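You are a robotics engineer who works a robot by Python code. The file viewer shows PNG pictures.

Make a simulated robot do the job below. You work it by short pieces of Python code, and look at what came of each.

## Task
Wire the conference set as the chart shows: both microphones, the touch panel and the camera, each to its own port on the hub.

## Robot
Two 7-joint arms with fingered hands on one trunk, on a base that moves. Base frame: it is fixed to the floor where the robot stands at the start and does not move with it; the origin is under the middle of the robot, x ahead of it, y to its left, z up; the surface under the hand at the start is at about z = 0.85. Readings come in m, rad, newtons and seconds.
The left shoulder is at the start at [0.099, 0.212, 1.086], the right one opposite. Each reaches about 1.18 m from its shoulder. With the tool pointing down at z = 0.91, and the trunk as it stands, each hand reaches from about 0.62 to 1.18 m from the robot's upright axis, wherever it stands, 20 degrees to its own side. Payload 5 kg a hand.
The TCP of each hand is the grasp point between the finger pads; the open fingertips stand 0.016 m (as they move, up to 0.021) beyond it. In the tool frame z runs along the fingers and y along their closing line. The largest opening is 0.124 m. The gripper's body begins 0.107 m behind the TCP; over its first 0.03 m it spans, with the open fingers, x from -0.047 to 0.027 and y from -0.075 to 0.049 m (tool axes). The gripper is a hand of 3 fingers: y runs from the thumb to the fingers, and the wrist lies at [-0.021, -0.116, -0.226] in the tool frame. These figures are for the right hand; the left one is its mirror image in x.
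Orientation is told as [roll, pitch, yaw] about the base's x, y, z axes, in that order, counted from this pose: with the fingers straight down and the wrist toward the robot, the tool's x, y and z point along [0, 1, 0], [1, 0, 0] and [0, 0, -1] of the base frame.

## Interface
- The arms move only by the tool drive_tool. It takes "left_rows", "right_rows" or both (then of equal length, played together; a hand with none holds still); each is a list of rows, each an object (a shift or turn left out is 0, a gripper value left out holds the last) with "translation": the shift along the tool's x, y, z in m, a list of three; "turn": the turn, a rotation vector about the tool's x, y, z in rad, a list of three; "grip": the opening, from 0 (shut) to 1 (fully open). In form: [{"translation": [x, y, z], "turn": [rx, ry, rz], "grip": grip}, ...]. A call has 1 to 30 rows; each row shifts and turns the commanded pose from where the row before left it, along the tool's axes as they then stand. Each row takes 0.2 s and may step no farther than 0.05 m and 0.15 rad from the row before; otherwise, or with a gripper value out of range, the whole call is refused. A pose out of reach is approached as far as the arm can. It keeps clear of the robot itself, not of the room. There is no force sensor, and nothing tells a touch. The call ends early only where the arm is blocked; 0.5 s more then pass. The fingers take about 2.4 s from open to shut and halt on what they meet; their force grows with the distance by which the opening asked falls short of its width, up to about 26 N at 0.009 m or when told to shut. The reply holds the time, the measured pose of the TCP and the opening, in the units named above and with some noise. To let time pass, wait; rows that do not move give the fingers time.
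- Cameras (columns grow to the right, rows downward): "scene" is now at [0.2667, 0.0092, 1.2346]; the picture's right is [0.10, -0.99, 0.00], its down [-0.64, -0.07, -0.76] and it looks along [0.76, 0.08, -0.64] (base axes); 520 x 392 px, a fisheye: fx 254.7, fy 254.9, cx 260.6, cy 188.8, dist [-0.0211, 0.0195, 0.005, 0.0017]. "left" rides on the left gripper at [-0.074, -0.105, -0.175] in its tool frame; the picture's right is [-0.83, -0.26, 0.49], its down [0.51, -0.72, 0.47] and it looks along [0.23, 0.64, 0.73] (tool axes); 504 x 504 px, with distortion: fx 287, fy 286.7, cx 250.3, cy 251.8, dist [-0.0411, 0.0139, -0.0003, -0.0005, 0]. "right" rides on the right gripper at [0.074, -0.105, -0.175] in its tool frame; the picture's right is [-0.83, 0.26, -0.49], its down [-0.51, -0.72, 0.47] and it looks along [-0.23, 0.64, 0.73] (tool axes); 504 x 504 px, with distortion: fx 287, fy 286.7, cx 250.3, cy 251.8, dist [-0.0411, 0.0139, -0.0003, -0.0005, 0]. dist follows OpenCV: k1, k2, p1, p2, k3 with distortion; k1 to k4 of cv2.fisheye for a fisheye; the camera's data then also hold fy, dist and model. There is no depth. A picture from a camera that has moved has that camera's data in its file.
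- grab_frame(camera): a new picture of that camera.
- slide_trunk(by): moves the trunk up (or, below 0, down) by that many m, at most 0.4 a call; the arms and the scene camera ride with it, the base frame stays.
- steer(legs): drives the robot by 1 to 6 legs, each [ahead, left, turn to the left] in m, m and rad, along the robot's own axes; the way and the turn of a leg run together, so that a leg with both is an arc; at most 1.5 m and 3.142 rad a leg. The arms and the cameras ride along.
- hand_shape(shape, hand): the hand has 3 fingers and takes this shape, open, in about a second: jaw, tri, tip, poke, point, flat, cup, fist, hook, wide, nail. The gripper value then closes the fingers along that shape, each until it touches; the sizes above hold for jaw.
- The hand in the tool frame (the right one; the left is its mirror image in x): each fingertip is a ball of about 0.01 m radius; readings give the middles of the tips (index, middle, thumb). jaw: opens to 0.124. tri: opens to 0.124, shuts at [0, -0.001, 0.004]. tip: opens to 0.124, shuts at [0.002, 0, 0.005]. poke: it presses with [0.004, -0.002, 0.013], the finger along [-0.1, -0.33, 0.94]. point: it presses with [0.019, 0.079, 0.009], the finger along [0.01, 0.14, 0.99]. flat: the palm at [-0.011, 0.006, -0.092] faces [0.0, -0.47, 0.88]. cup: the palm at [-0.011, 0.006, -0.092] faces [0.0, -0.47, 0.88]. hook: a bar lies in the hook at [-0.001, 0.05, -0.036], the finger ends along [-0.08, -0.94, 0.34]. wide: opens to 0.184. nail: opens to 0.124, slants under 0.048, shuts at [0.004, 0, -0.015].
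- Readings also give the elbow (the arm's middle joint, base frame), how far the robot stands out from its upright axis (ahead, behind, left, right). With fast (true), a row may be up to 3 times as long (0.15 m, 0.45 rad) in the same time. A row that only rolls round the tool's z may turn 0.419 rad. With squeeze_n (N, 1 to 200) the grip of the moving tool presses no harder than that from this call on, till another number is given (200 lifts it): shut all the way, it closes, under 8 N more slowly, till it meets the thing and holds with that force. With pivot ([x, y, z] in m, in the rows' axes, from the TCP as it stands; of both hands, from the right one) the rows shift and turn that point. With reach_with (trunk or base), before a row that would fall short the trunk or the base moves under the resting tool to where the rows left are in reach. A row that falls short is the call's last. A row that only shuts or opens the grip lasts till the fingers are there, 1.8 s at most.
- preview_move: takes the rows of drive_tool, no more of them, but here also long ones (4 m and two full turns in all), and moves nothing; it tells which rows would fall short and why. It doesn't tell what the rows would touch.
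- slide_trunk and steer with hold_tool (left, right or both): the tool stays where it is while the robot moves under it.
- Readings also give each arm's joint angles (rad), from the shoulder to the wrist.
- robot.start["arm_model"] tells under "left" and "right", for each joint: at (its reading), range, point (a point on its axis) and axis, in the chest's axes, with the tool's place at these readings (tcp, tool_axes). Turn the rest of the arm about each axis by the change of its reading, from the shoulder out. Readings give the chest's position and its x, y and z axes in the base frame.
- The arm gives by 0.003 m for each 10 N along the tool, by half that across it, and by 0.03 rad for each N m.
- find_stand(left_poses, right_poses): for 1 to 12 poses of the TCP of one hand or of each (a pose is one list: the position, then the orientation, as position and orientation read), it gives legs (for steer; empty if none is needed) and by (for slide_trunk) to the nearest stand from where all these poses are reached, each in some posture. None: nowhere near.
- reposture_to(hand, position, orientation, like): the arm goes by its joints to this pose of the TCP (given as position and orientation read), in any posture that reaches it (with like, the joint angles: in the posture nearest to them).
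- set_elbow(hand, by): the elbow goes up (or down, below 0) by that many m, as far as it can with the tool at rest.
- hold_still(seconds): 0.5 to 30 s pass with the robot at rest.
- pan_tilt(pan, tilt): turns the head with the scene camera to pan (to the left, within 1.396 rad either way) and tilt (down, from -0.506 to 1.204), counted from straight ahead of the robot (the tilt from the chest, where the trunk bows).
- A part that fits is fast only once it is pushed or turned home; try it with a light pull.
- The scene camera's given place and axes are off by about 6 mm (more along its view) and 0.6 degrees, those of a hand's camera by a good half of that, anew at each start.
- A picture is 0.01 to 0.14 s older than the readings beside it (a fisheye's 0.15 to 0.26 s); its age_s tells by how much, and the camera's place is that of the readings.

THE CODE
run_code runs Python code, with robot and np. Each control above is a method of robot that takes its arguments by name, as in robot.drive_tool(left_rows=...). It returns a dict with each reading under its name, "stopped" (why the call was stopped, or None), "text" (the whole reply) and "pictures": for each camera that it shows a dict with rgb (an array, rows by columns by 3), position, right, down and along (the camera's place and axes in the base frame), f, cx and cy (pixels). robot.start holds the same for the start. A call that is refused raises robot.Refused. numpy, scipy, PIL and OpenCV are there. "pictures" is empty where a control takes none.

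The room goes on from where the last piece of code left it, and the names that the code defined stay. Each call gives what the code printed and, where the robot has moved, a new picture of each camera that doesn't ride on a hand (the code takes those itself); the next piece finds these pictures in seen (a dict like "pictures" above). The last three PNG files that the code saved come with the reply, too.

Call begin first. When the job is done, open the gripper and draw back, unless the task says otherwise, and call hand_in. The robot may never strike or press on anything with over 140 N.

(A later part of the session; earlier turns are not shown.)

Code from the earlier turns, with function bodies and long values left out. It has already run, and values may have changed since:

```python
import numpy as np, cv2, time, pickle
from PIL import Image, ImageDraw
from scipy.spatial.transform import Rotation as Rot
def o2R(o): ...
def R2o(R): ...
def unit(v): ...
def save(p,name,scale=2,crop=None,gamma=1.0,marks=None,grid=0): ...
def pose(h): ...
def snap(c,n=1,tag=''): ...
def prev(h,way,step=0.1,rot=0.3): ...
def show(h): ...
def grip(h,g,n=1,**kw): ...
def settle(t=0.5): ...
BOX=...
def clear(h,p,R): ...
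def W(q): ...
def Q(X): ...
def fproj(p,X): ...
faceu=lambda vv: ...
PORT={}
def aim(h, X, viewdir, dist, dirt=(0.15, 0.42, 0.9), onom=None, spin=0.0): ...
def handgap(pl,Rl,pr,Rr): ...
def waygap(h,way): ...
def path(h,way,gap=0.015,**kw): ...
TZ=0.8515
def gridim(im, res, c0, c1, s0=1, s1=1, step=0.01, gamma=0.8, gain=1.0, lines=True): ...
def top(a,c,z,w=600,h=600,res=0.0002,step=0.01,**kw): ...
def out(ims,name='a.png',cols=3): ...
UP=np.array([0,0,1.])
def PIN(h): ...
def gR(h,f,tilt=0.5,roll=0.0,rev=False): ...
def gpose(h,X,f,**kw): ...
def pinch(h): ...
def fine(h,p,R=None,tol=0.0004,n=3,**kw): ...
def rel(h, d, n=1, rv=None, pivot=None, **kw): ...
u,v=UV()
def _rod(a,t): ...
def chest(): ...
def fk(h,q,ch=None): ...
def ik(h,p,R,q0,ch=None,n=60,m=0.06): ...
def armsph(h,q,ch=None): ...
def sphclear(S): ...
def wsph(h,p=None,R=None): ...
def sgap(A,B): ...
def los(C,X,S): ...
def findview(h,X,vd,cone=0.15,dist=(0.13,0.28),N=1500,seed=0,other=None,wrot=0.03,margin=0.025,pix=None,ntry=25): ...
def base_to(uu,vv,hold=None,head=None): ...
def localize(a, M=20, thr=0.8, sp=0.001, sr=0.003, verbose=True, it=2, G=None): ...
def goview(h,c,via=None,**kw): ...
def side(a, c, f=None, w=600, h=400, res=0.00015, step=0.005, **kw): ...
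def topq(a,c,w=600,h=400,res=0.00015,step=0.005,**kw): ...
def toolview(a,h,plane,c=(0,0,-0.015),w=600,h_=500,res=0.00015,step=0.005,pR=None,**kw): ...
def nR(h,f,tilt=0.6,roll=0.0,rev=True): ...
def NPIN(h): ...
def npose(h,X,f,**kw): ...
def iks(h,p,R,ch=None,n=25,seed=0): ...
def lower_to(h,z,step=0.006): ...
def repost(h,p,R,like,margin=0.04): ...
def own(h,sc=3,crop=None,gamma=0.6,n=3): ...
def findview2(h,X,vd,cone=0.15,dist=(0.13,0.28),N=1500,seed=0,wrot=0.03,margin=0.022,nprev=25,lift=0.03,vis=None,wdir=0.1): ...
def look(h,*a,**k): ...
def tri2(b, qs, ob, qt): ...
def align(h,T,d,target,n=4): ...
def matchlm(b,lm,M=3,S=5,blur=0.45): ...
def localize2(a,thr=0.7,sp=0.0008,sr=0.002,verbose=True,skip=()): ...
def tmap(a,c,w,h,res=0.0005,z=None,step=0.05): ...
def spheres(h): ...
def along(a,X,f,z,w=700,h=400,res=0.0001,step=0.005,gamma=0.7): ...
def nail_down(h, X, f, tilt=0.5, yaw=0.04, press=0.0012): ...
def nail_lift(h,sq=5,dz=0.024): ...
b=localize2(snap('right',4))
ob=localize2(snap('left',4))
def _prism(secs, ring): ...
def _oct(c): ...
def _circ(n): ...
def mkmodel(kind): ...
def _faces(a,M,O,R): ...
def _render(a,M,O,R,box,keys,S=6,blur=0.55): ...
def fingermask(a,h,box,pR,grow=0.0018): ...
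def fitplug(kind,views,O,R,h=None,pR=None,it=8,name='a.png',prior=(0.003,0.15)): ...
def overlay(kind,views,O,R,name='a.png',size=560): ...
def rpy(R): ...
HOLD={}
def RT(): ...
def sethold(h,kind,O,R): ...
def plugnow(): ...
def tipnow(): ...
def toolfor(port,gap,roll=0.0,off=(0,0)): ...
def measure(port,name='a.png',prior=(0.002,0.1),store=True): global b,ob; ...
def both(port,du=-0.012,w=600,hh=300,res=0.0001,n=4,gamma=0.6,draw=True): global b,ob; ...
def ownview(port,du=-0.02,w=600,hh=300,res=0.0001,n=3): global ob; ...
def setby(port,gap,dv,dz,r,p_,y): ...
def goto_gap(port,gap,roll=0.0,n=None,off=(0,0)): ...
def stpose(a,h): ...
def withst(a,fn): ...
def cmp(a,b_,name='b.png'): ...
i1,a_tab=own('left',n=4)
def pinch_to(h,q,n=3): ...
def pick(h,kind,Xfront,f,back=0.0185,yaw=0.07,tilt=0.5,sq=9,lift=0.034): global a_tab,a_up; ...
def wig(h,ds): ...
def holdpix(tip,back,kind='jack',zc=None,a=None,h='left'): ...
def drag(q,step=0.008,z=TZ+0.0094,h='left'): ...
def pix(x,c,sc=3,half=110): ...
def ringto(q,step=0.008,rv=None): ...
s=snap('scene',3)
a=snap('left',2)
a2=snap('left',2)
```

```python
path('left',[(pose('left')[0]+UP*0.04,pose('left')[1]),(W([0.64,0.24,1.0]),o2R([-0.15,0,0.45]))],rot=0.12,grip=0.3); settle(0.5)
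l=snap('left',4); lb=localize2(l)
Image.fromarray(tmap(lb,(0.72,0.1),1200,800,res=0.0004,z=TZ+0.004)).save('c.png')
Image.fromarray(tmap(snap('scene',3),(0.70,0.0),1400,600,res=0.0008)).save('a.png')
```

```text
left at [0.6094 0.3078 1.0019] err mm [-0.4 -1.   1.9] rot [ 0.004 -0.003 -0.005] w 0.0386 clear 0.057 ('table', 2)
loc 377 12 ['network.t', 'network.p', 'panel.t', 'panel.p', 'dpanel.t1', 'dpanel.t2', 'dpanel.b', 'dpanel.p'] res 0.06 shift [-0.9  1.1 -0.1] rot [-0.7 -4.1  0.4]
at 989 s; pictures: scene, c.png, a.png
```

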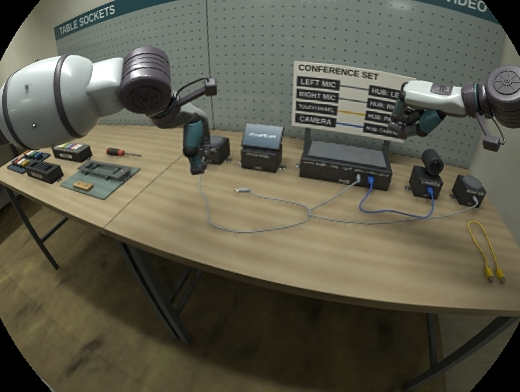

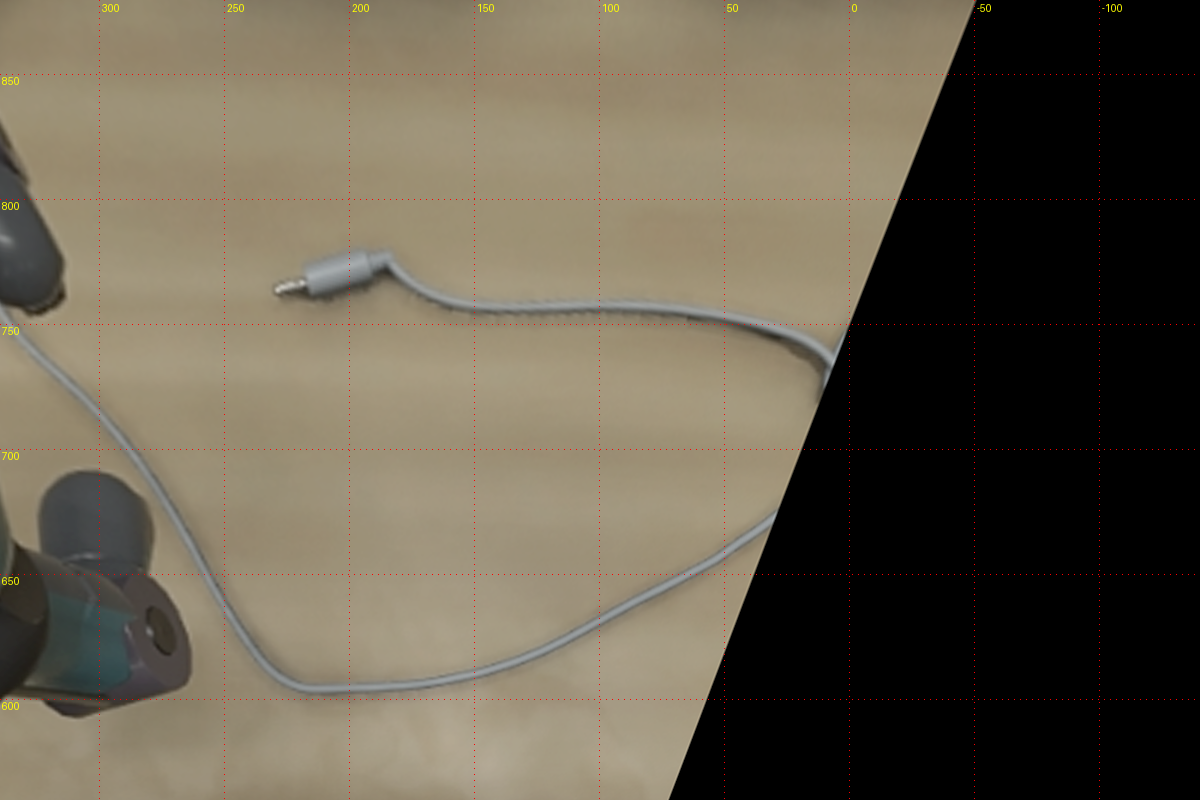

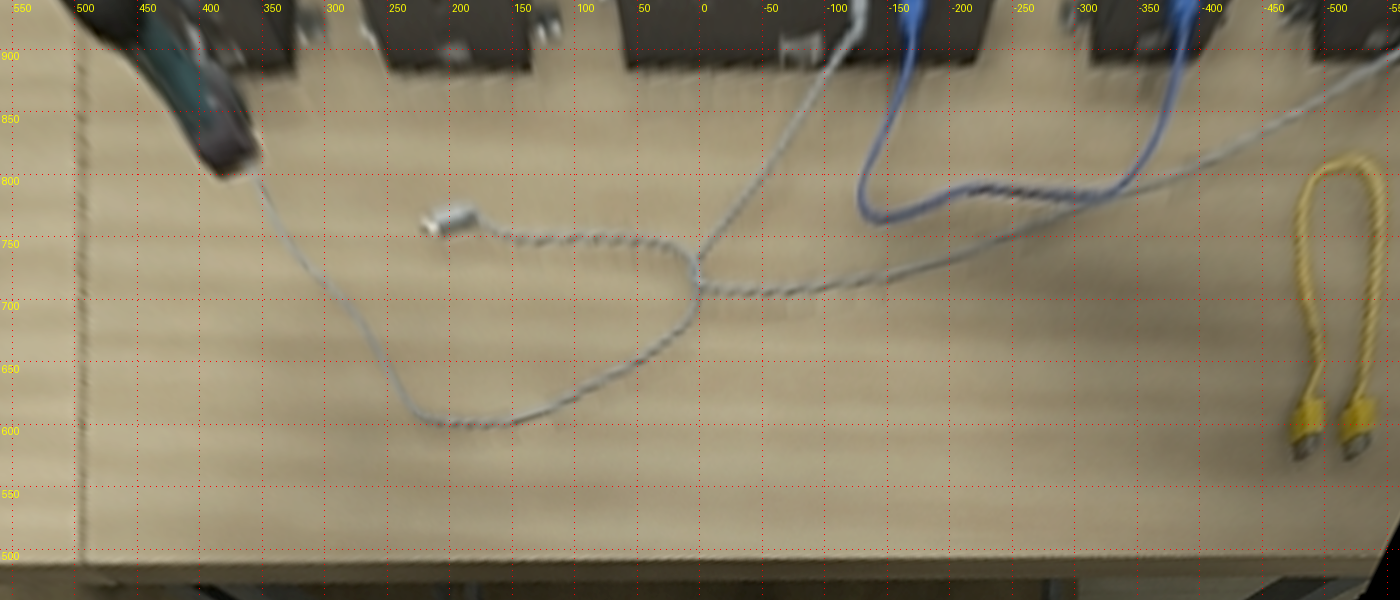

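```python
base_to(0.0,-0.1,hold='left')
grip('left',0.22)
d=unit(W([-0.31,0.95,0]))
p,R=npose('left',W([0.771,0.2035,TZ+0.05]),-d,tilt=0.15)
path('left',[(p+UP*0.04+v*0.03,R),(p+v*0.03,R)],rot=0.12); settle(0.5)
a=snap('left',3); lb=localize2(a)
Image.fromarray(tmap(lb,(0.77,0.2),900,500,res=0.0002,z=TZ+0.00575,step=0.01)).save('a.png')
for hd in (-10,-25):
    d2=W([np.cos(np.radians(hd)),np.sin(np.radians(hd)),0])
    pm,Rm=npose('left',W([0.80,0.16,TZ+0.035]),-W([0.7,0.7,0]),tilt=0.15)
    p2,R2=npose('left',W([0.82,0.095,TZ+0.035]),-d2,tilt=0.15)
    print(hd,np.round(R2o(R2),2),prev('left',[(p,R),(pm,Rm),(p2,R2),(p2-UP*0.028,R2)])['text'][:250],clear('left',p2,R2),clear('left',pm,Rm))
```

```text
base [ 0.0035 -0.099   0.    ] 0.114
left width 0.0286 tips [[-0.0036, 0.0231, -0.0154], [0.0126, -0.0043, -0.0567], [-0.0019, -0.0258, -0.0156]]
left at [0.7432 0.3183 0.8847] err mm [ 2.3 -0.3 -0.9] rot [-0.004 -0.004 -0.003] w 0.0281 clear 0.033 ('panel', 4)
loc 379 4 ['dpanel.t1', 'dpanel.t2', 'dpanel.b', 'dpanel.p'] res 0.04 shift [ 0.3 -0.4  0.4] rot [-0.5 -0.8 -0.6]
-10 [-0.15  0.   -1.64] every row is in reach
left fingertips at the last pose, as now bent (base frame): [[0.802, 0.16, 0.858], [0.826, 0.186, 0.897], [0.806, 0.209, 0.859]] (np.float64(-0.007044098035723076), 'panel', 14) (np.float64(0.015226290829083014), 'panel', 7)
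-25 [-0.15  0.   -1.9 ] every row is in reach
left fingertips at the last pose, as now bent (base frame): [[0.795, 0.161, 0.858], [0.826, 0.18, 0.897], [0.812, 0.207, 0.859]] (np.float64(-0.012861312942824986), 'panel', 14) (np.float64(0.015226290829083014), 'panel', 7)
at 996 s; pictures: scene, a.png
```

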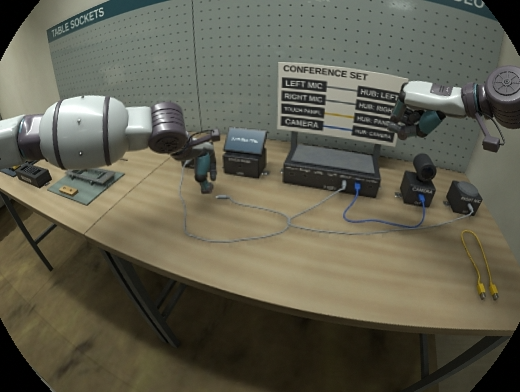

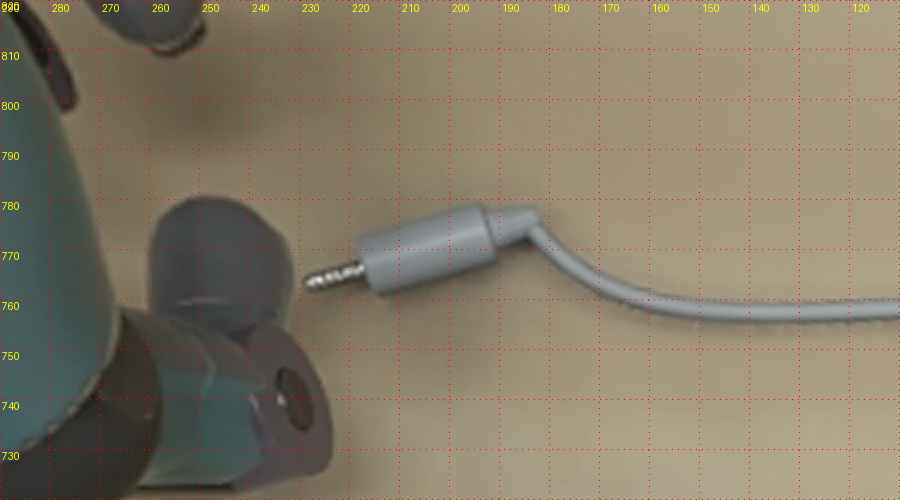

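```python
for tilt in(0.0,-0.15):
  for q in((0.82,0.09),(0.805,0.09),(0.81,0.06)):
    hd=-15; d2=W([np.cos(np.radians(hd)),np.sin(np.radians(hd)),0])
    p2,R2=npose('left',W([q[0],q[1],TZ+0.03]),-d2,tilt=tilt)
    S=wsph('left',p2-UP*0.022,R2)
    bx=min((np.linalg.norm(np.maximum(0,np.maximum(np.array(lo)-Q(X_),Q(X_)-np.array(hi))))-r,n) for X_,r in S for n,(lo,hi) in BOX.items())
    print(tilt,q,bx,np.round([S[i][0][2]-S[i][1]-TZ for i in range(6)],4))
```

```text
0.0 (0.82, 0.09) (np.float64(-0.00878043023729945), 'panel') [-0.0016  0.0387 -0.0024 -0.0005  0.0255  0.0005]
0.0 (0.805, 0.09) (np.float64(0.0017742940508003041), 'panel') [-0.0016  0.0387 -0.0024 -0.0005  0.0255  0.0005]
0.0 (0.81, 0.06) (np.float64(-0.002036735064722281), 'panel') [-0.0016  0.0387 -0.0024 -0.0005  0.0255  0.0005]
-0.15 (0.82, 0.09) (np.float64(0.009046895310749183), 'panel') [-0.0015  0.0407 -0.0021 -0.0008  0.0244  0.0004]
-0.15 (0.805, 0.09) (np.float64(0.021889635855394718), 'panel') [-0.0015  0.0407 -0.0021 -0.0008  0.0244  0.0004]
-0.15 (0.81, 0.06) (np.float64(0.017502036400066492), 'panel') [-0.0015  0.0407 -0.0021 -0.0008  0.0244  0.0004]
at 996 s; pictures: none, as the robot has not moved
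```

```python
d=unit(W([-0.27,0.96,0]))
nail_down('left',W([0.7702,0.204,TZ]),-d,tilt=-0.15,yaw=0.05)
grip('left',0.0,n=2,squeeze_n=5); settle(0.5); grip('left',0.0,squeeze_n=8)
a_t=snap('left',2)
rel('left',UP*0.024,n=4); settle(0.5); a_u=snap('left',2); cmp(a_t,a_u); show('left')
```

```text
left fine err [0.2 0.5 1.6] [-0.     0.003  0.001]
down [-0.7  1.5 -0.9] [7.8 9.9]
left width 0.0059 tips [[-0.0059, 0.0098, -0.0152], [0.0125, -0.005, -0.0646], [-0.0032, -0.0163, -0.0173]]
left width 0.0047 tips [[-0.0059, 0.0105, -0.0132], [0.0132, -0.0029, -0.0682], [-0.0032, -0.0163, -0.0173]]
left p [0.7421 0.293  0.87  ] o [0.149, 0.001, 0.436] w 0.0042 q [-0.49, 2.211, 0.974, 1.974, 1.049, -1.262, 1.422] elb [0.3294, 0.5189, 1.2213] t 1006.2
at 1006 s; pictures: scene, b.png
```

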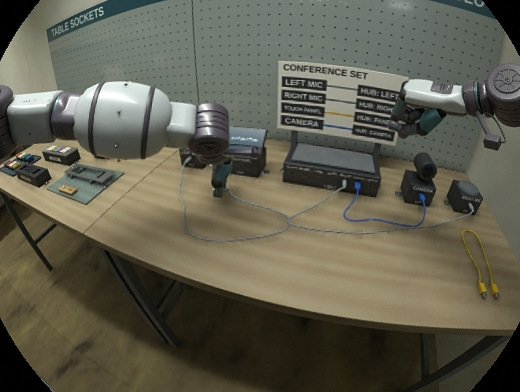

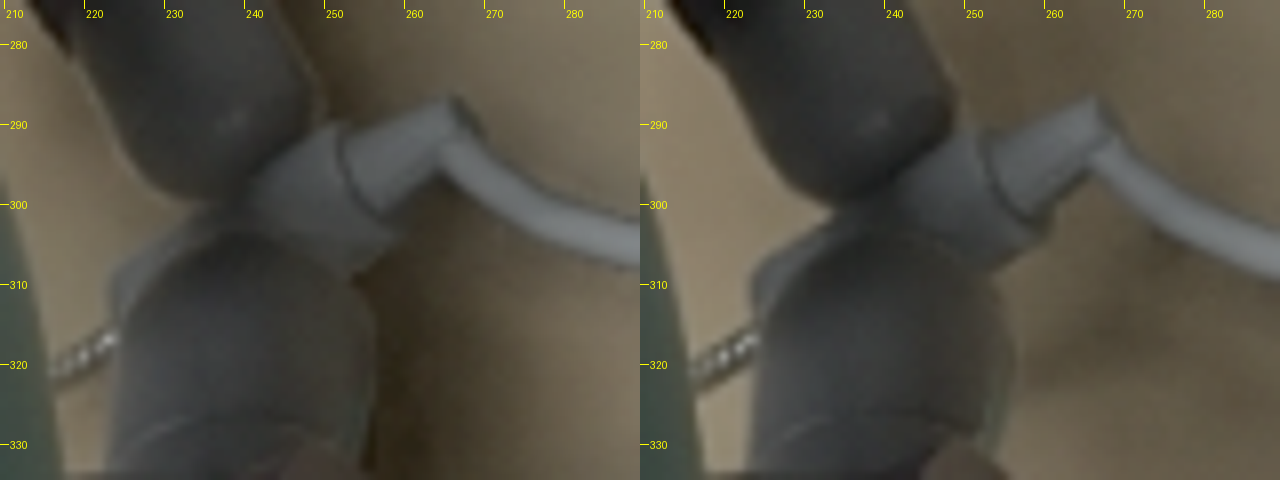

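```python
p0,Ra=pose('left'); c0=np.mean(pinch('left'),0)
def turned(ang,q):
    Rz=Rot.from_rotvec(UP*ang).as_matrix(); return W([q[0],q[1],c0[2]])+Rz@(p0-c0),Rz@Ra
way=[turned(-0.7,(0.785,0.18)),turned(-1.4,(0.80,0.135)),turned(-2.15,(0.812,0.085))]
path('left',way,step=0.02,rot=0.1); settle(0.5); show('left')
l=snap('left',3); save(l,'b.png',2,gamma=0.7)
```

```text
left at [0.8042 0.1687 0.8695] err mm [ 0.6 -1.1 -0.5] rot [-0.002 -0.006 -0.001] w 0.0051 clear 0.021 ('table', 0)
left p [0.8044 0.1692 0.8691] o [0.154, 0.002, -1.714] w 0.0051 q [-0.819, 2.36, 1.351, 1.438, 2.281, -1.133, -1.41] elb [0.4089, 0.4762, 1.1404] t 1011.7
at 1012 s; pictures: scene, b.png
```

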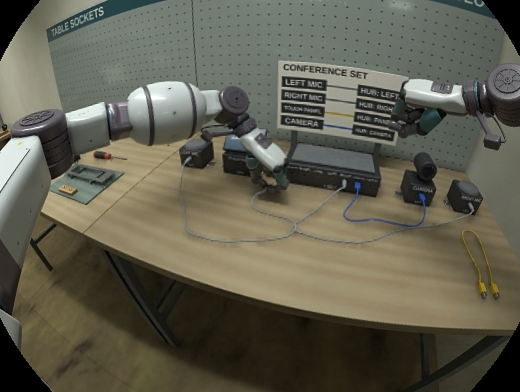

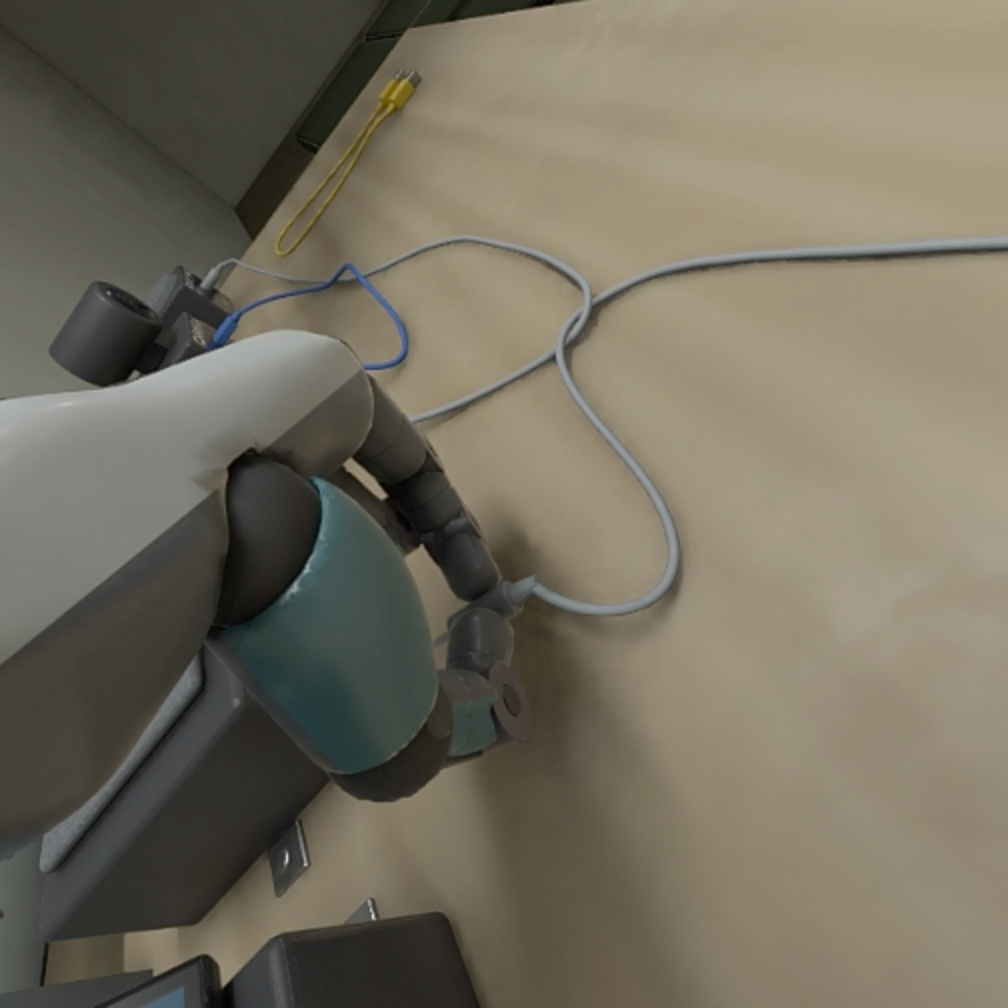

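```python
rel('left',-v*0.02+u*0.003,n=3); settle(0.5)
I,T=pinch('left'); rel('left',UP*(TZ+0.0098-I[2]),n=5); settle(0.5); print([np.round(Q(x)-[0,0,TZ],4) for x in pinch('left')])
grip('left',0.24,squeeze_n=200); rel('left',UP*0.04,n=4); settle(0.5)
l=snap('left',3); save(l,'b.png',2,gamma=0.7)
p,R=pose('left')
path('left',[(p+UP*0.06-u*0.05,R),(W([0.74,0.09,1.0]),o2R([-0.2,0,0.0])),(W([0.76,0.10,0.96]),o2R([-0.4,0,0.9]))],rot=0.12); settle(0.5)
a=snap('left',3); lb=localize2(a)
Image.fromarray(tmap(lb,(0.79,0.04),900,900,res=0.00025,z=TZ+0.00575,step=0.01)).save('a.png')
```

```text
[array([0.8101, 0.0527, 0.0105]), array([0.8194, 0.0768, 0.0129])]
left width 0.0294 tips [[-0.0039, 0.0246, -0.0149], [0.0125, -0.0044, -0.0594], [-0.0031, -0.0254, -0.016]]
left at [0.7436 0.1833 0.9593] err mm [-0.8  0.5 -0.7] rot [0.002 0.001 0.   ] w 0.0293 clear 0.044 ('panel', 11)
loc 384 16 ['network.t', 'network.p', 'panel.t', 'panel.p', 'line.t', 'line.p', 'dpanel.t2'] res 0.05 shift [0.  1.1 0.2] rot [-0.8 -2.2  0.9]
at 1024 s; pictures: scene, b.png, a.png
```

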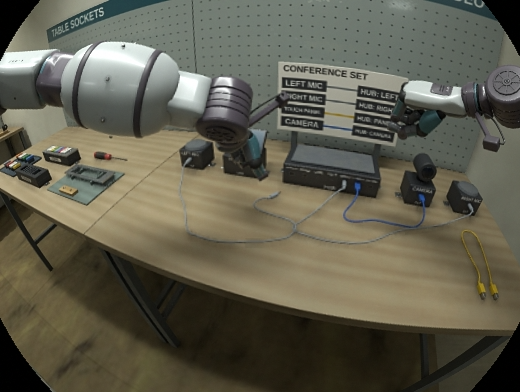

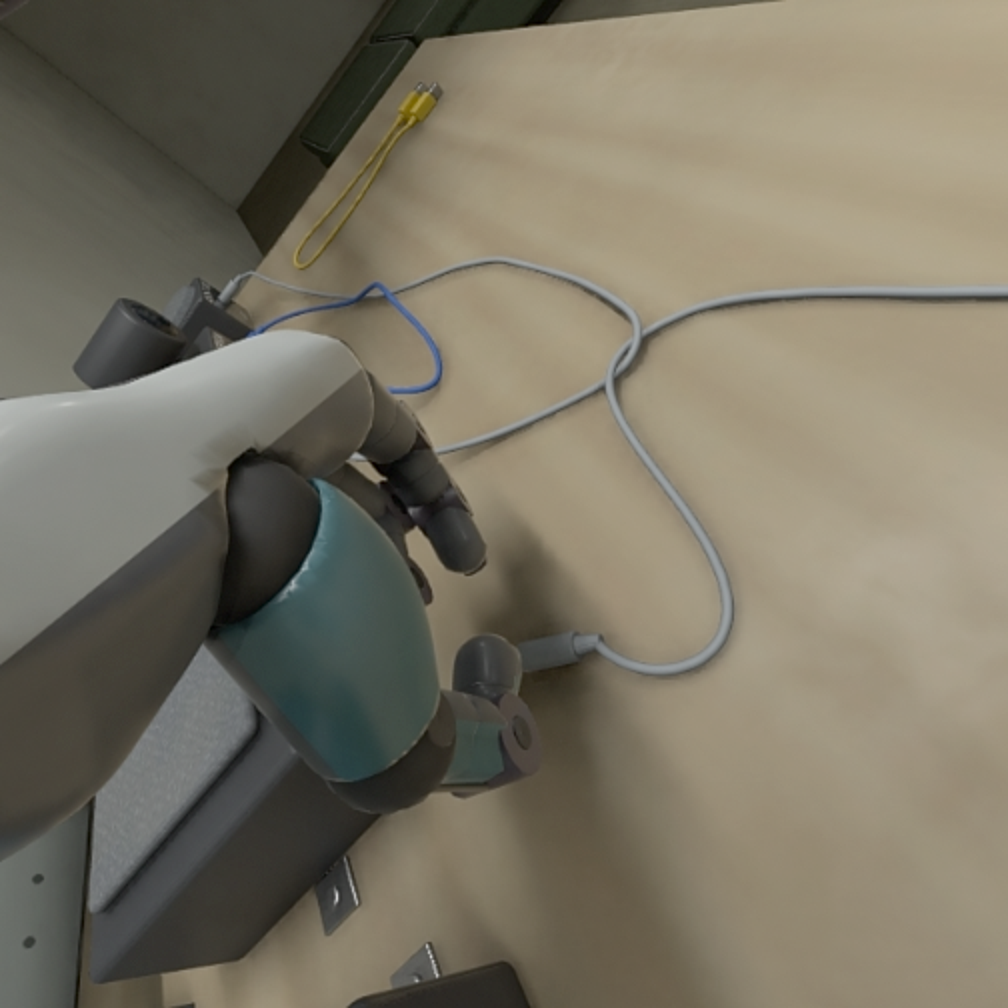

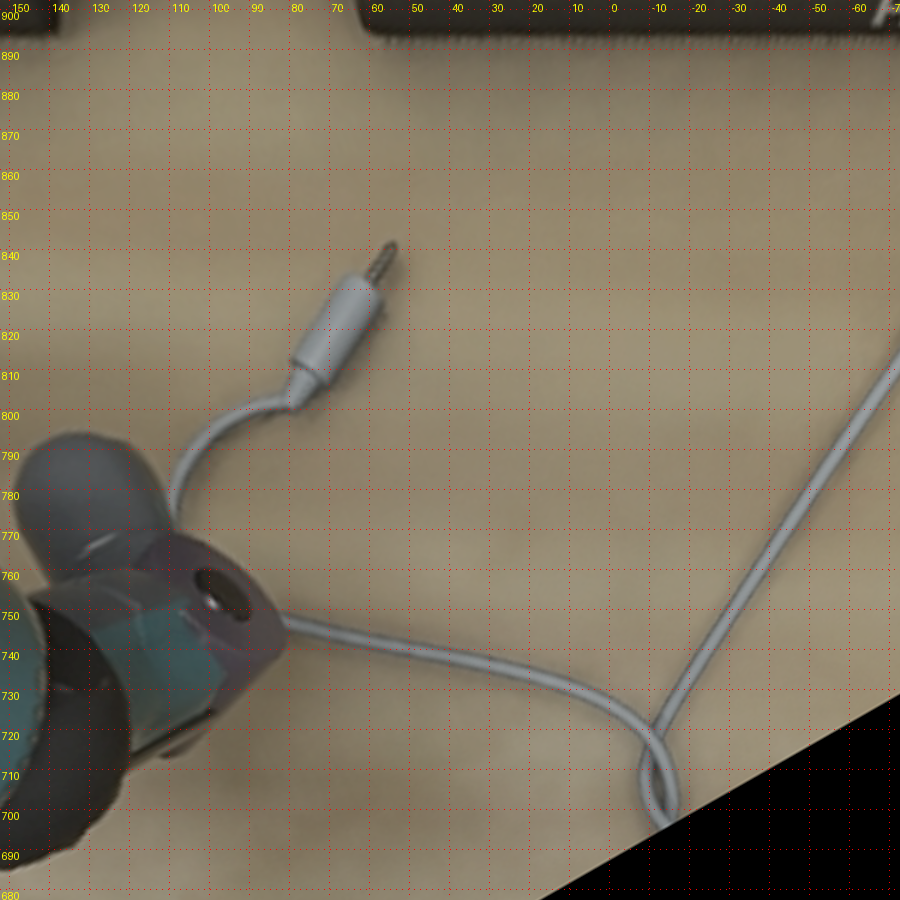

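```python
base_to(0.0,-0.38,hold='left')
grip('left',0.22)
f=unit(W([0.85,-0.527,0]))
p,R=npose('left',W([0.816,0.070,TZ+0.05]),f,tilt=0.5)
print(prev('left',[(p+UP*0.03,R),(p,R),(p-UP*0.044,R)])['text'][:200])
path('left',[(p+UP*0.02-f*0.025,R),(p-f*0.025,R)],rot=0.12); settle(0.5); show('left')
a=snap('left',3); lb=localize2(a)
Image.fromarray(tmap(lb,(0.82,0.07),700,700,res=0.00015,z=TZ+0.00575,step=0.01)).save('a.png')
```

```text
base [ 0.0012 -0.378   0.    ] 0.109
left width 0.0284 tips [[-0.0043, 0.0242, -0.0136], [0.0132, -0.0045, -0.0568], [-0.0028, -0.0245, -0.017]]
every row is in reach
left fingertips at the last pose, as now bent (base frame): [[0.815, 0.181, 0.856], [0.771, 0.171, 0.886], [0.792, 0.138, 0.858]]
left at [0.7857 0.1694 0.886 ] err mm [0.9 0.3 0. ] rot [-0.002  0.001  0.002] w 0.0282 clear 0.039 ('table', 0)
left p [0.7856 0.1696 0.8859] o [-0.495, -0.001, 1.125] w 0.0282 q [-0.297, 1.939, 0.714, 1.948, 0.867, -1.018, 2.178] elb [0.2337, 0.2987, 1.1985] t 1032.8
loc 385 14 ['network.t', 'network.p', 'panel.t', 'panel.p', 'line.p', 'dpanel.t1', 'dpanel.t2', 'dpanel.p', 'lmic.t1', 'lmic.t2'] res 0.06 shift [0.3 0.6 0.2] rot [-0.9 -1.4  0.4]
at 1033 s; pictures: scene, a.png
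```

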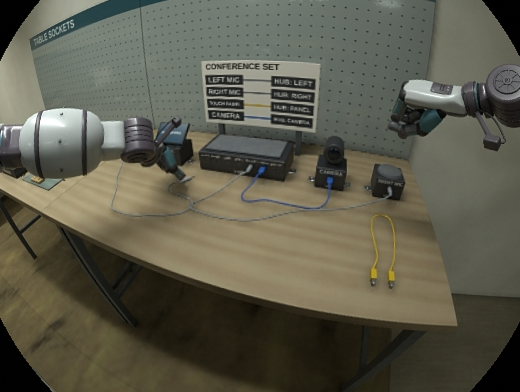

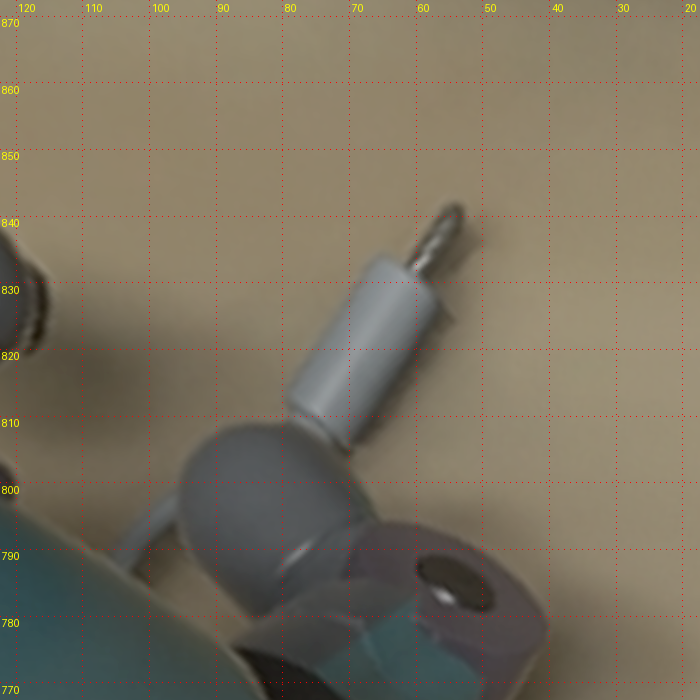

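```python
pick('left','jack',W([0.8305,0.0608,TZ+0.00575]),unit(W([0.85,-0.527,0])),back=0.0175,yaw=0.08,sq=8)
show('left')
```

```text
left fine err [-1.3  0.8 -2.5] [-0.    -0.     0.002]
down [ 0.8  0.1 -1.8] [7.6 9.2]
left width 0.0041 tips [[-0.0068, 0.0091, -0.0139], [0.013, -0.0052, -0.0653], [-0.0028, -0.0162, -0.0166]]
left width 0.0038 tips [[-0.0068, 0.0091, -0.0139], [0.0131, -0.0042, -0.0684], [-0.0032, -0.0156, -0.0177]]
[[-0.0068, 0.0091, -0.0139], [0.0134, -0.0045, -0.0661], [-0.0023, -0.017, -0.0164]] 0.0039
fit rms [15.1] sd [0.152 0.205 0.292 0.003 0.006 0.012]
fit rms [15.1] sd [0.172 0.223 0.294 0.003 0.006 0.013]
in hand [-16.   -4.5  -4.4] [-0.8768 -0.0127  0.4806] [-0.0005  0.0014 -0.4855]
left p [0.8073 0.1592 0.879 ] o [-0.5, 0.0, 1.208] w 0.0039 q [-0.346, 2.03, 0.726, 1.911, 0.867, -1.059, 2.307] elb [0.2749, 0.2834, 1.2123] t 1044.0
at 1044 s; pictures: scene, c.png, b.png
```

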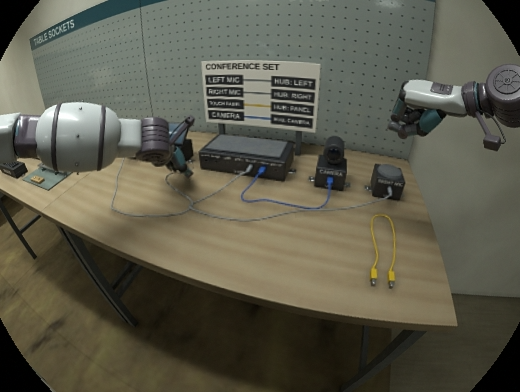

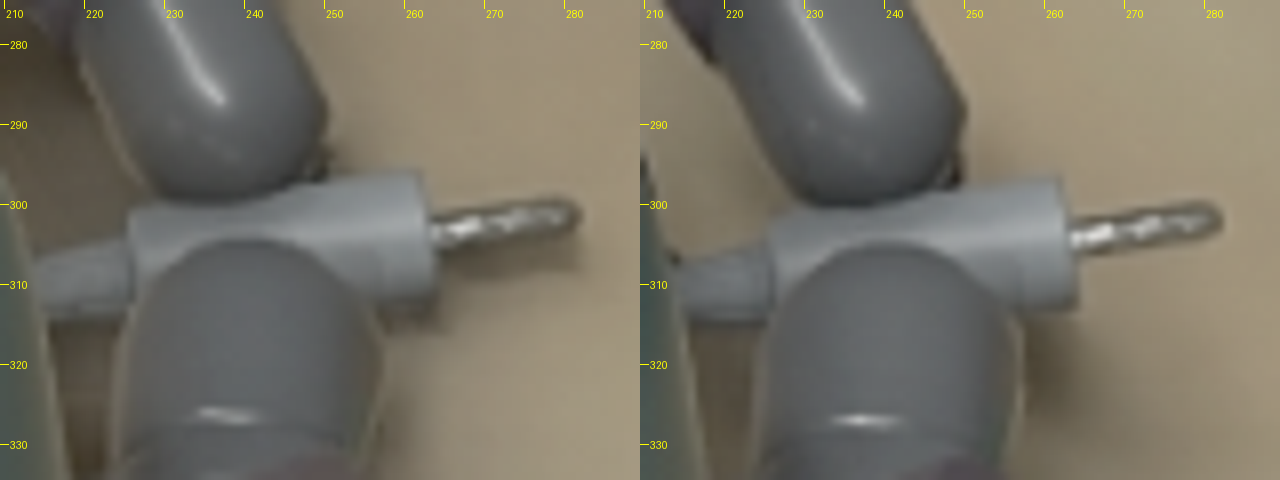

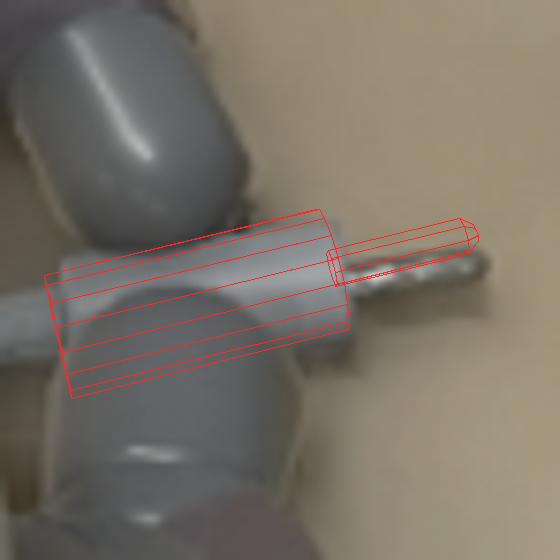

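```python
holdpix([282.2,301.1],[225.5,307.6])
HOLD['O']=np.array([-0.0165,-0.0052,-0.0015]); HOLD['R']=HOLD['R']
p1,R1=toolfor('left',0.04,roll=-0.3); p1=p1+UP*0.012+v*0.05
p2,R2=toolfor('left',0.02,roll=-0.42)
path('left',[(p1,R1),(p2,R2)],step=0.015,rot=0.1,margin=0.005); settle(0.5); show('left')
a=snap('left',3); cmp(a_tab,a)
look('right',W(PORT['left'])-u*0.008,W([0.35,1,-0.33]),dist=(0.2,0.48),cone=0.1,N=4000,wdir=0.3,margin=0.018,nprev=12)
goto_gap('left',0.008,roll=-0.42)
out(both('left',gamma=0.7),'a.png',2)
X=W(PORT['left']); uv=fproj(b,X); save(b,'c.png',10,crop=(int(uv[0])-40,int(uv[1])-35,int(uv[0])+40,int(uv[1])+35),gamma=0.7,marks=[uv])
```

```text
length 0.039963210038380194
[-0.0172 -0.0057 -0.0048] [-0.8664 -0.1592  0.4733]
left at [0.8501 0.0093 0.8802] err mm [-1.6 -1.5  0.6] rot [-0.003  0.007 -0.003] w 0.0039 clear 0.021 ('table', 3)
left p [0.8503 0.0092 0.8802] o [-0.421, 0.415, 1.856] w 0.0039 q [-0.506, 2.346, 0.96, 1.749, 1.396, -1.314, 2.902] elb [0.406, 0.2007, 1.238] t 1047.4
view d=0.422 w [ 0.36  0.89 -0.26] pix [ 66. 236.] p [ 0.9008 -0.3232  1.0337] o [-0.89 -0.77  1.82] q [-1.13  2.44  1.75  1.66  2.77 -0.1  -1.91] [34, 0, 0, 0]
arm clear 0.092 [-1.164, 2.445, 1.798, 1.658, 2.536, -0.11, -1.703]
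nlm 30 7 tip-port by arm [-5.8 -0.3  1.2] [-0.422 -0.002 -0.005] port [896.1 -81.7 889.2] w 0.0039 los [ 0.35  0.9  -0.26] [ 0.11  0.11 -0.99]
at 1052 s; pictures: scene, b.png, a.png, c.png
```

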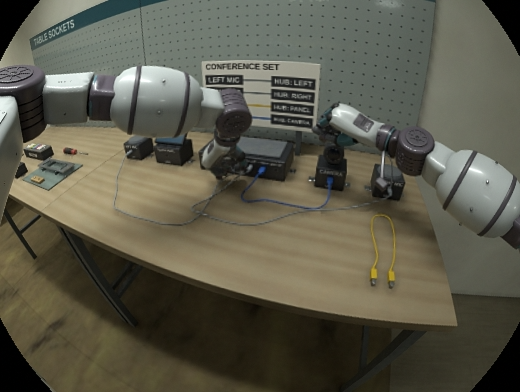

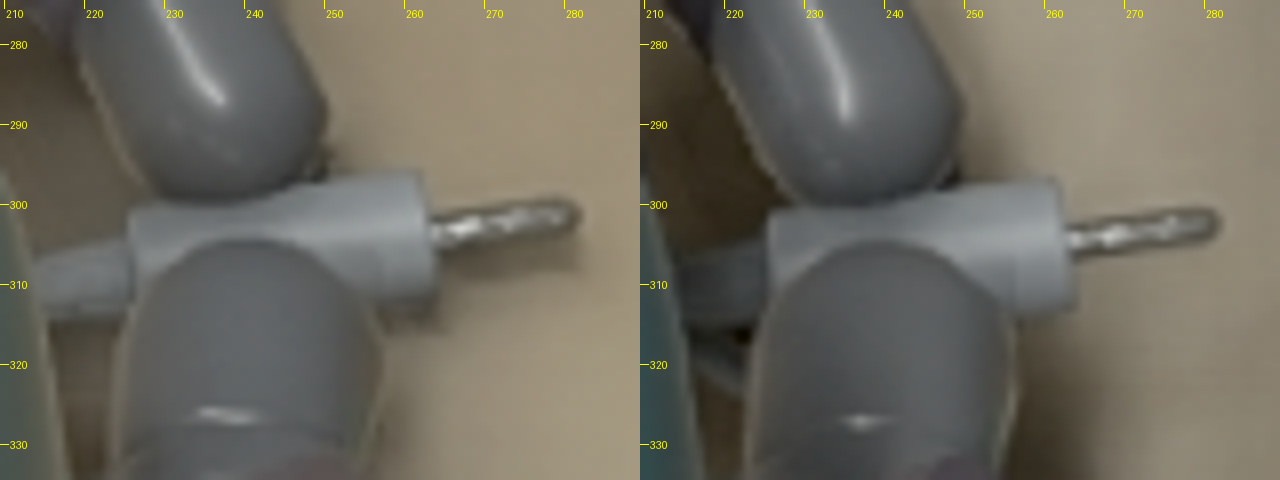

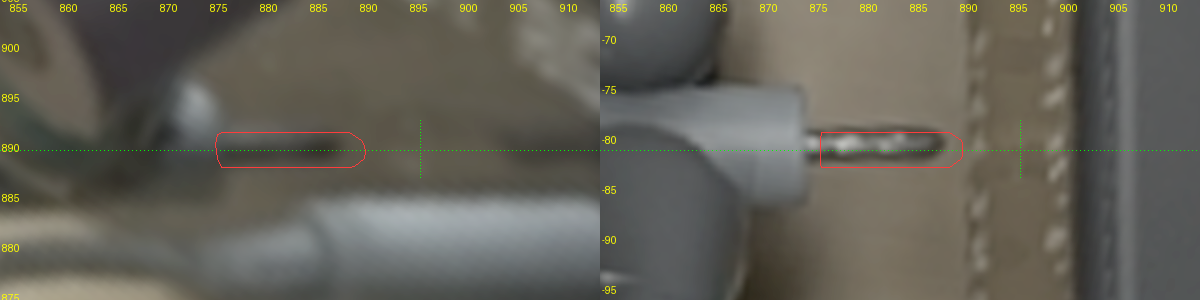

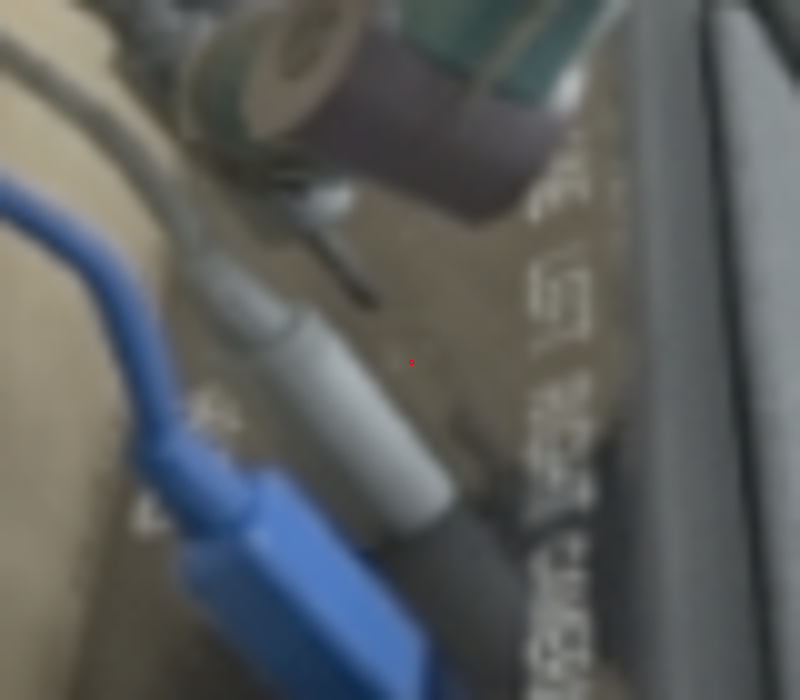

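```python
rel('left',u*0.006-v*0.0005-UP*0.0002,n=3); settle(0.5)
out(both('left',n=5,gamma=0.7),'a.png',2)
Image.fromarray(topq(ob,W([0.885,-0.10,0.8892]),gamma=0.7,w=700,h=700,res=0.0001)).save('b.png')
```

```text
nlm 30 4 tip-port by arm [-1.9 -0.9  0.2] [-0.422 -0.002 -0.005] port [896.1 -81.7 889.2] w 0.0039 los [ 0.35  0.9  -0.26] [ 0.08  0.12 -0.99]
at 1053 s; pictures: scene, a.png, b.png
```

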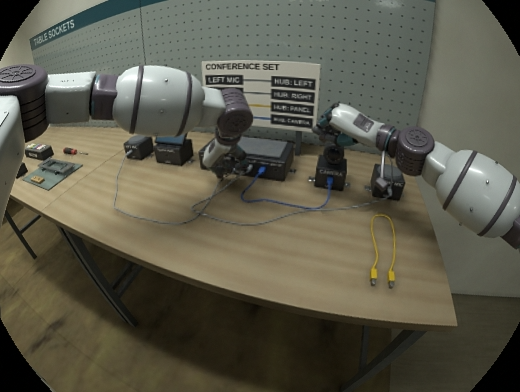

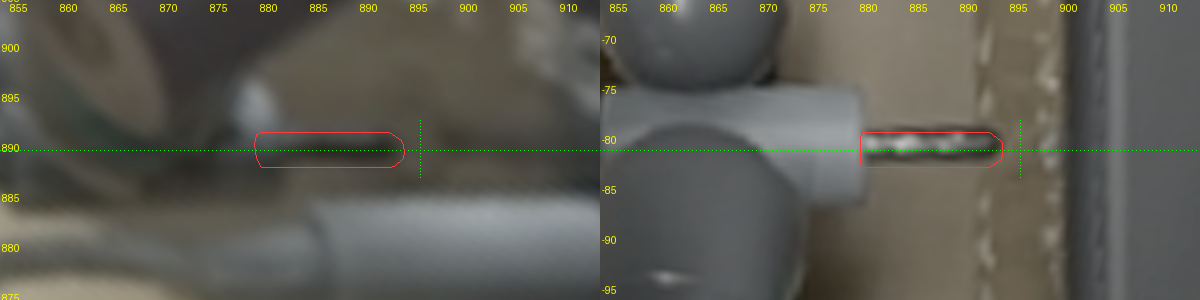

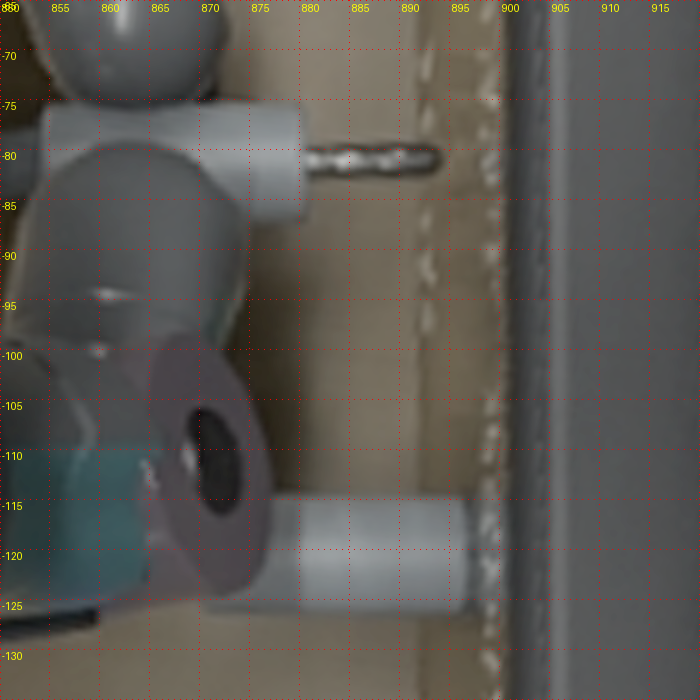

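```python
ims=[]
for i,dd in enumerate((0.002,0.0017,0.0017)):
    rel('left',u*dd-(v*0.0002 if i==0 else 0),n=2); settle(0.5)
    ims+=both('left',n=3,gamma=0.7)
out(ims,'a.png',2)
```

```text
nlm 29 5 tip-port by arm [-0.2  0.   0.5] [-0.422 -0.002 -0.005] port [896.1 -81.7 889.2] w 0.0039 los [ 0.35  0.9  -0.26] [ 0.07  0.12 -0.99]
nlm 29 3 tip-port by arm [ 2.2 -1.3  0.2] [-0.422 -0.002 -0.005] port [896.1 -81.7 889.2] w 0.0043 los [ 0.35  0.9  -0.26] [ 0.07  0.11 -0.99]
nlm 29 3 tip-port by arm [3.1 0.  1.5] [-0.42  -0.003 -0.004] port [896.1 -81.7 889.2] w 0.0038 los [ 0.35  0.9  -0.26] [ 0.06  0.11 -0.99]
at 1057 s; pictures: scene, a.png
```

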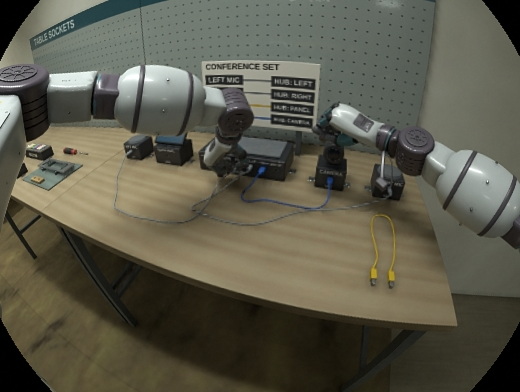

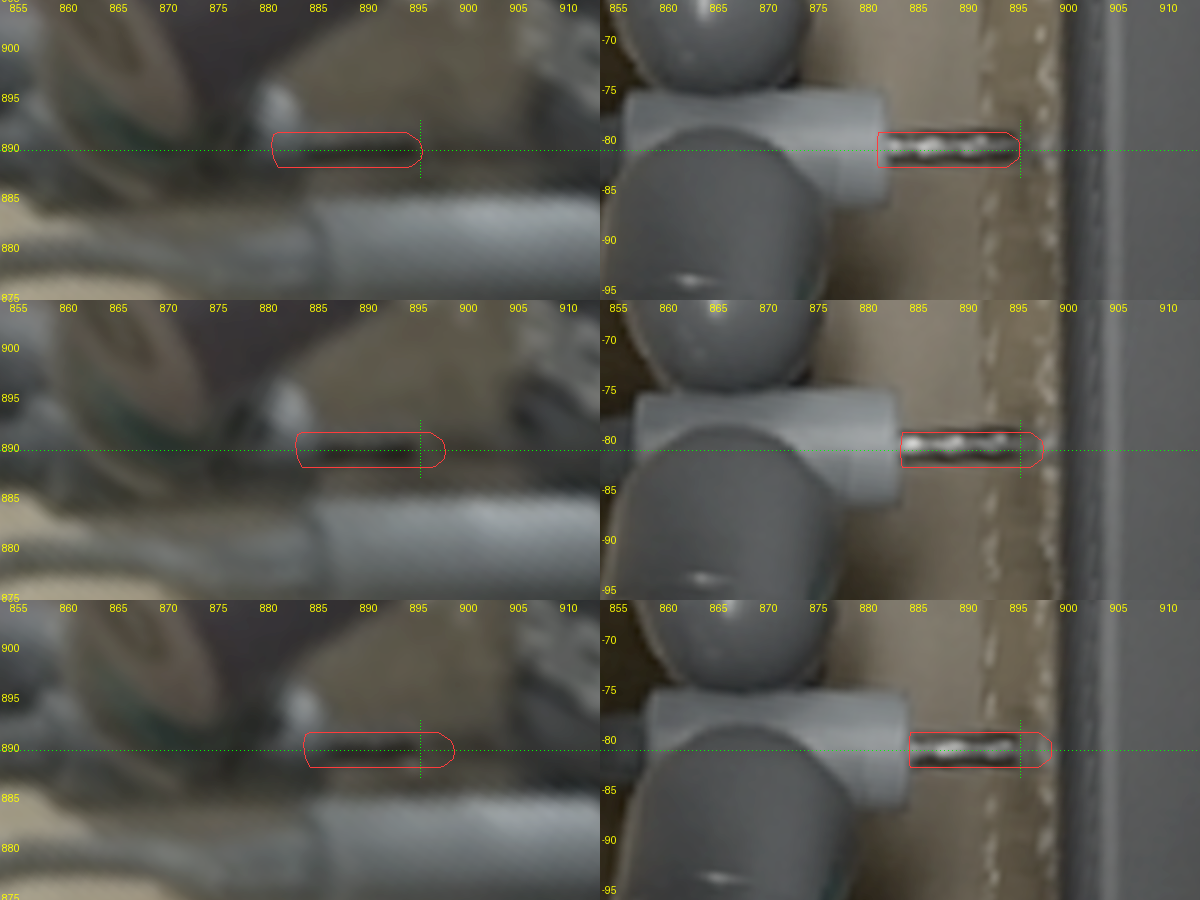

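```python
ims=[]
for i in range(3):
    rel('left',u*0.0025,n=2); settle(0.5)
    ims+=both('left',n=3,gamma=0.7)
out(ims,'a.png',2)
```

```text
nlm 29 2 tip-port by arm [ 4.4 -1.   0.9] [-0.42  -0.003 -0.004] port [896.1 -81.7 889.2] w 0.0018 los [ 0.35  0.9  -0.26] [ 0.05  0.12 -0.99]
nlm 29 2 tip-port by arm [ 7.8 -1.2  1.3] [-0.421 -0.004 -0.004] port [896.1 -81.7 889.2] w 0.0021 los [ 0.35  0.9  -0.26] [ 0.04  0.12 -0.99]
nlm 29 1 tip-port by arm [ 9.5 -0.1  1.1] [-0.421 -0.004 -0.006] port [896.1 -81.7 889.2] w 0.0024 los [ 0.35  0.9  -0.26] [ 0.03  0.12 -0.99]
at 1061 s; pictures: scene, a.png
```

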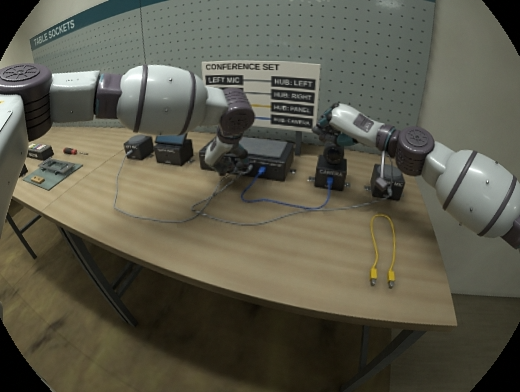

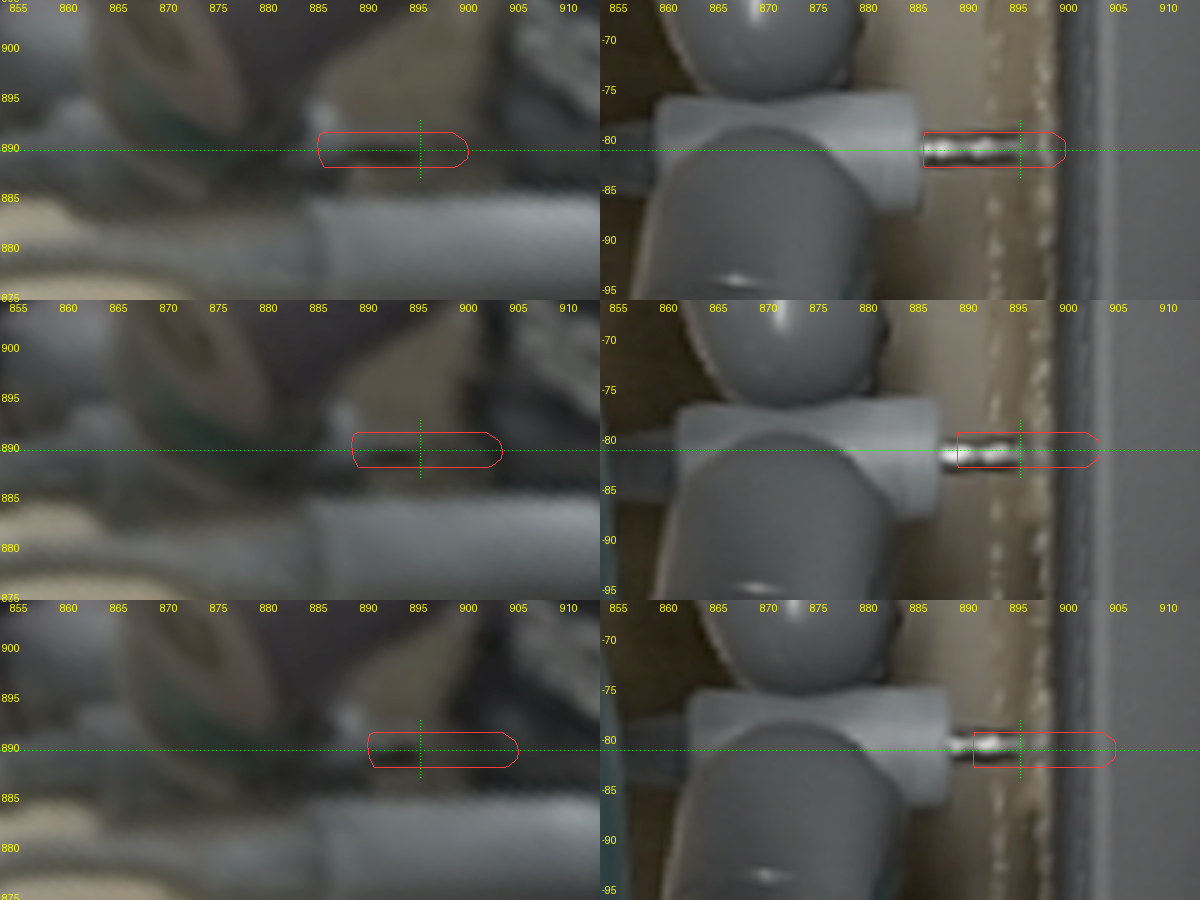

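```python
rel('left',u*0.0025,n=2); settle(0.5)
grip('left',0.19); rel('left',-u*0.018,n=4); settle(0.5)
print([np.round(Q(x),4) for x in pinch('left')])
ims=both('left',du=-0.025,w=700,hh=400,n=3,gamma=0.7,draw=False)
out(ims,'a.png',2)
```

```text
left width 0.0243 tips [[-0.0033, 0.0224, -0.0143], [0.0127, -0.004, -0.057], [-0.0023, -0.0234, -0.0158]]
[array([ 0.8571, -0.0563,  0.8848]), array([ 0.8629, -0.0957,  0.9044])]
nlm 29 4 tip-port by arm [-3.3  0.9  1.2] [-0.422 -0.001 -0.006] port [896.1 -81.7 889.2] w 0.0237 los [ 0.32  0.91 -0.27] [ 0.03  0.11 -0.99]
at 1066 s; pictures: scene, a.png
```

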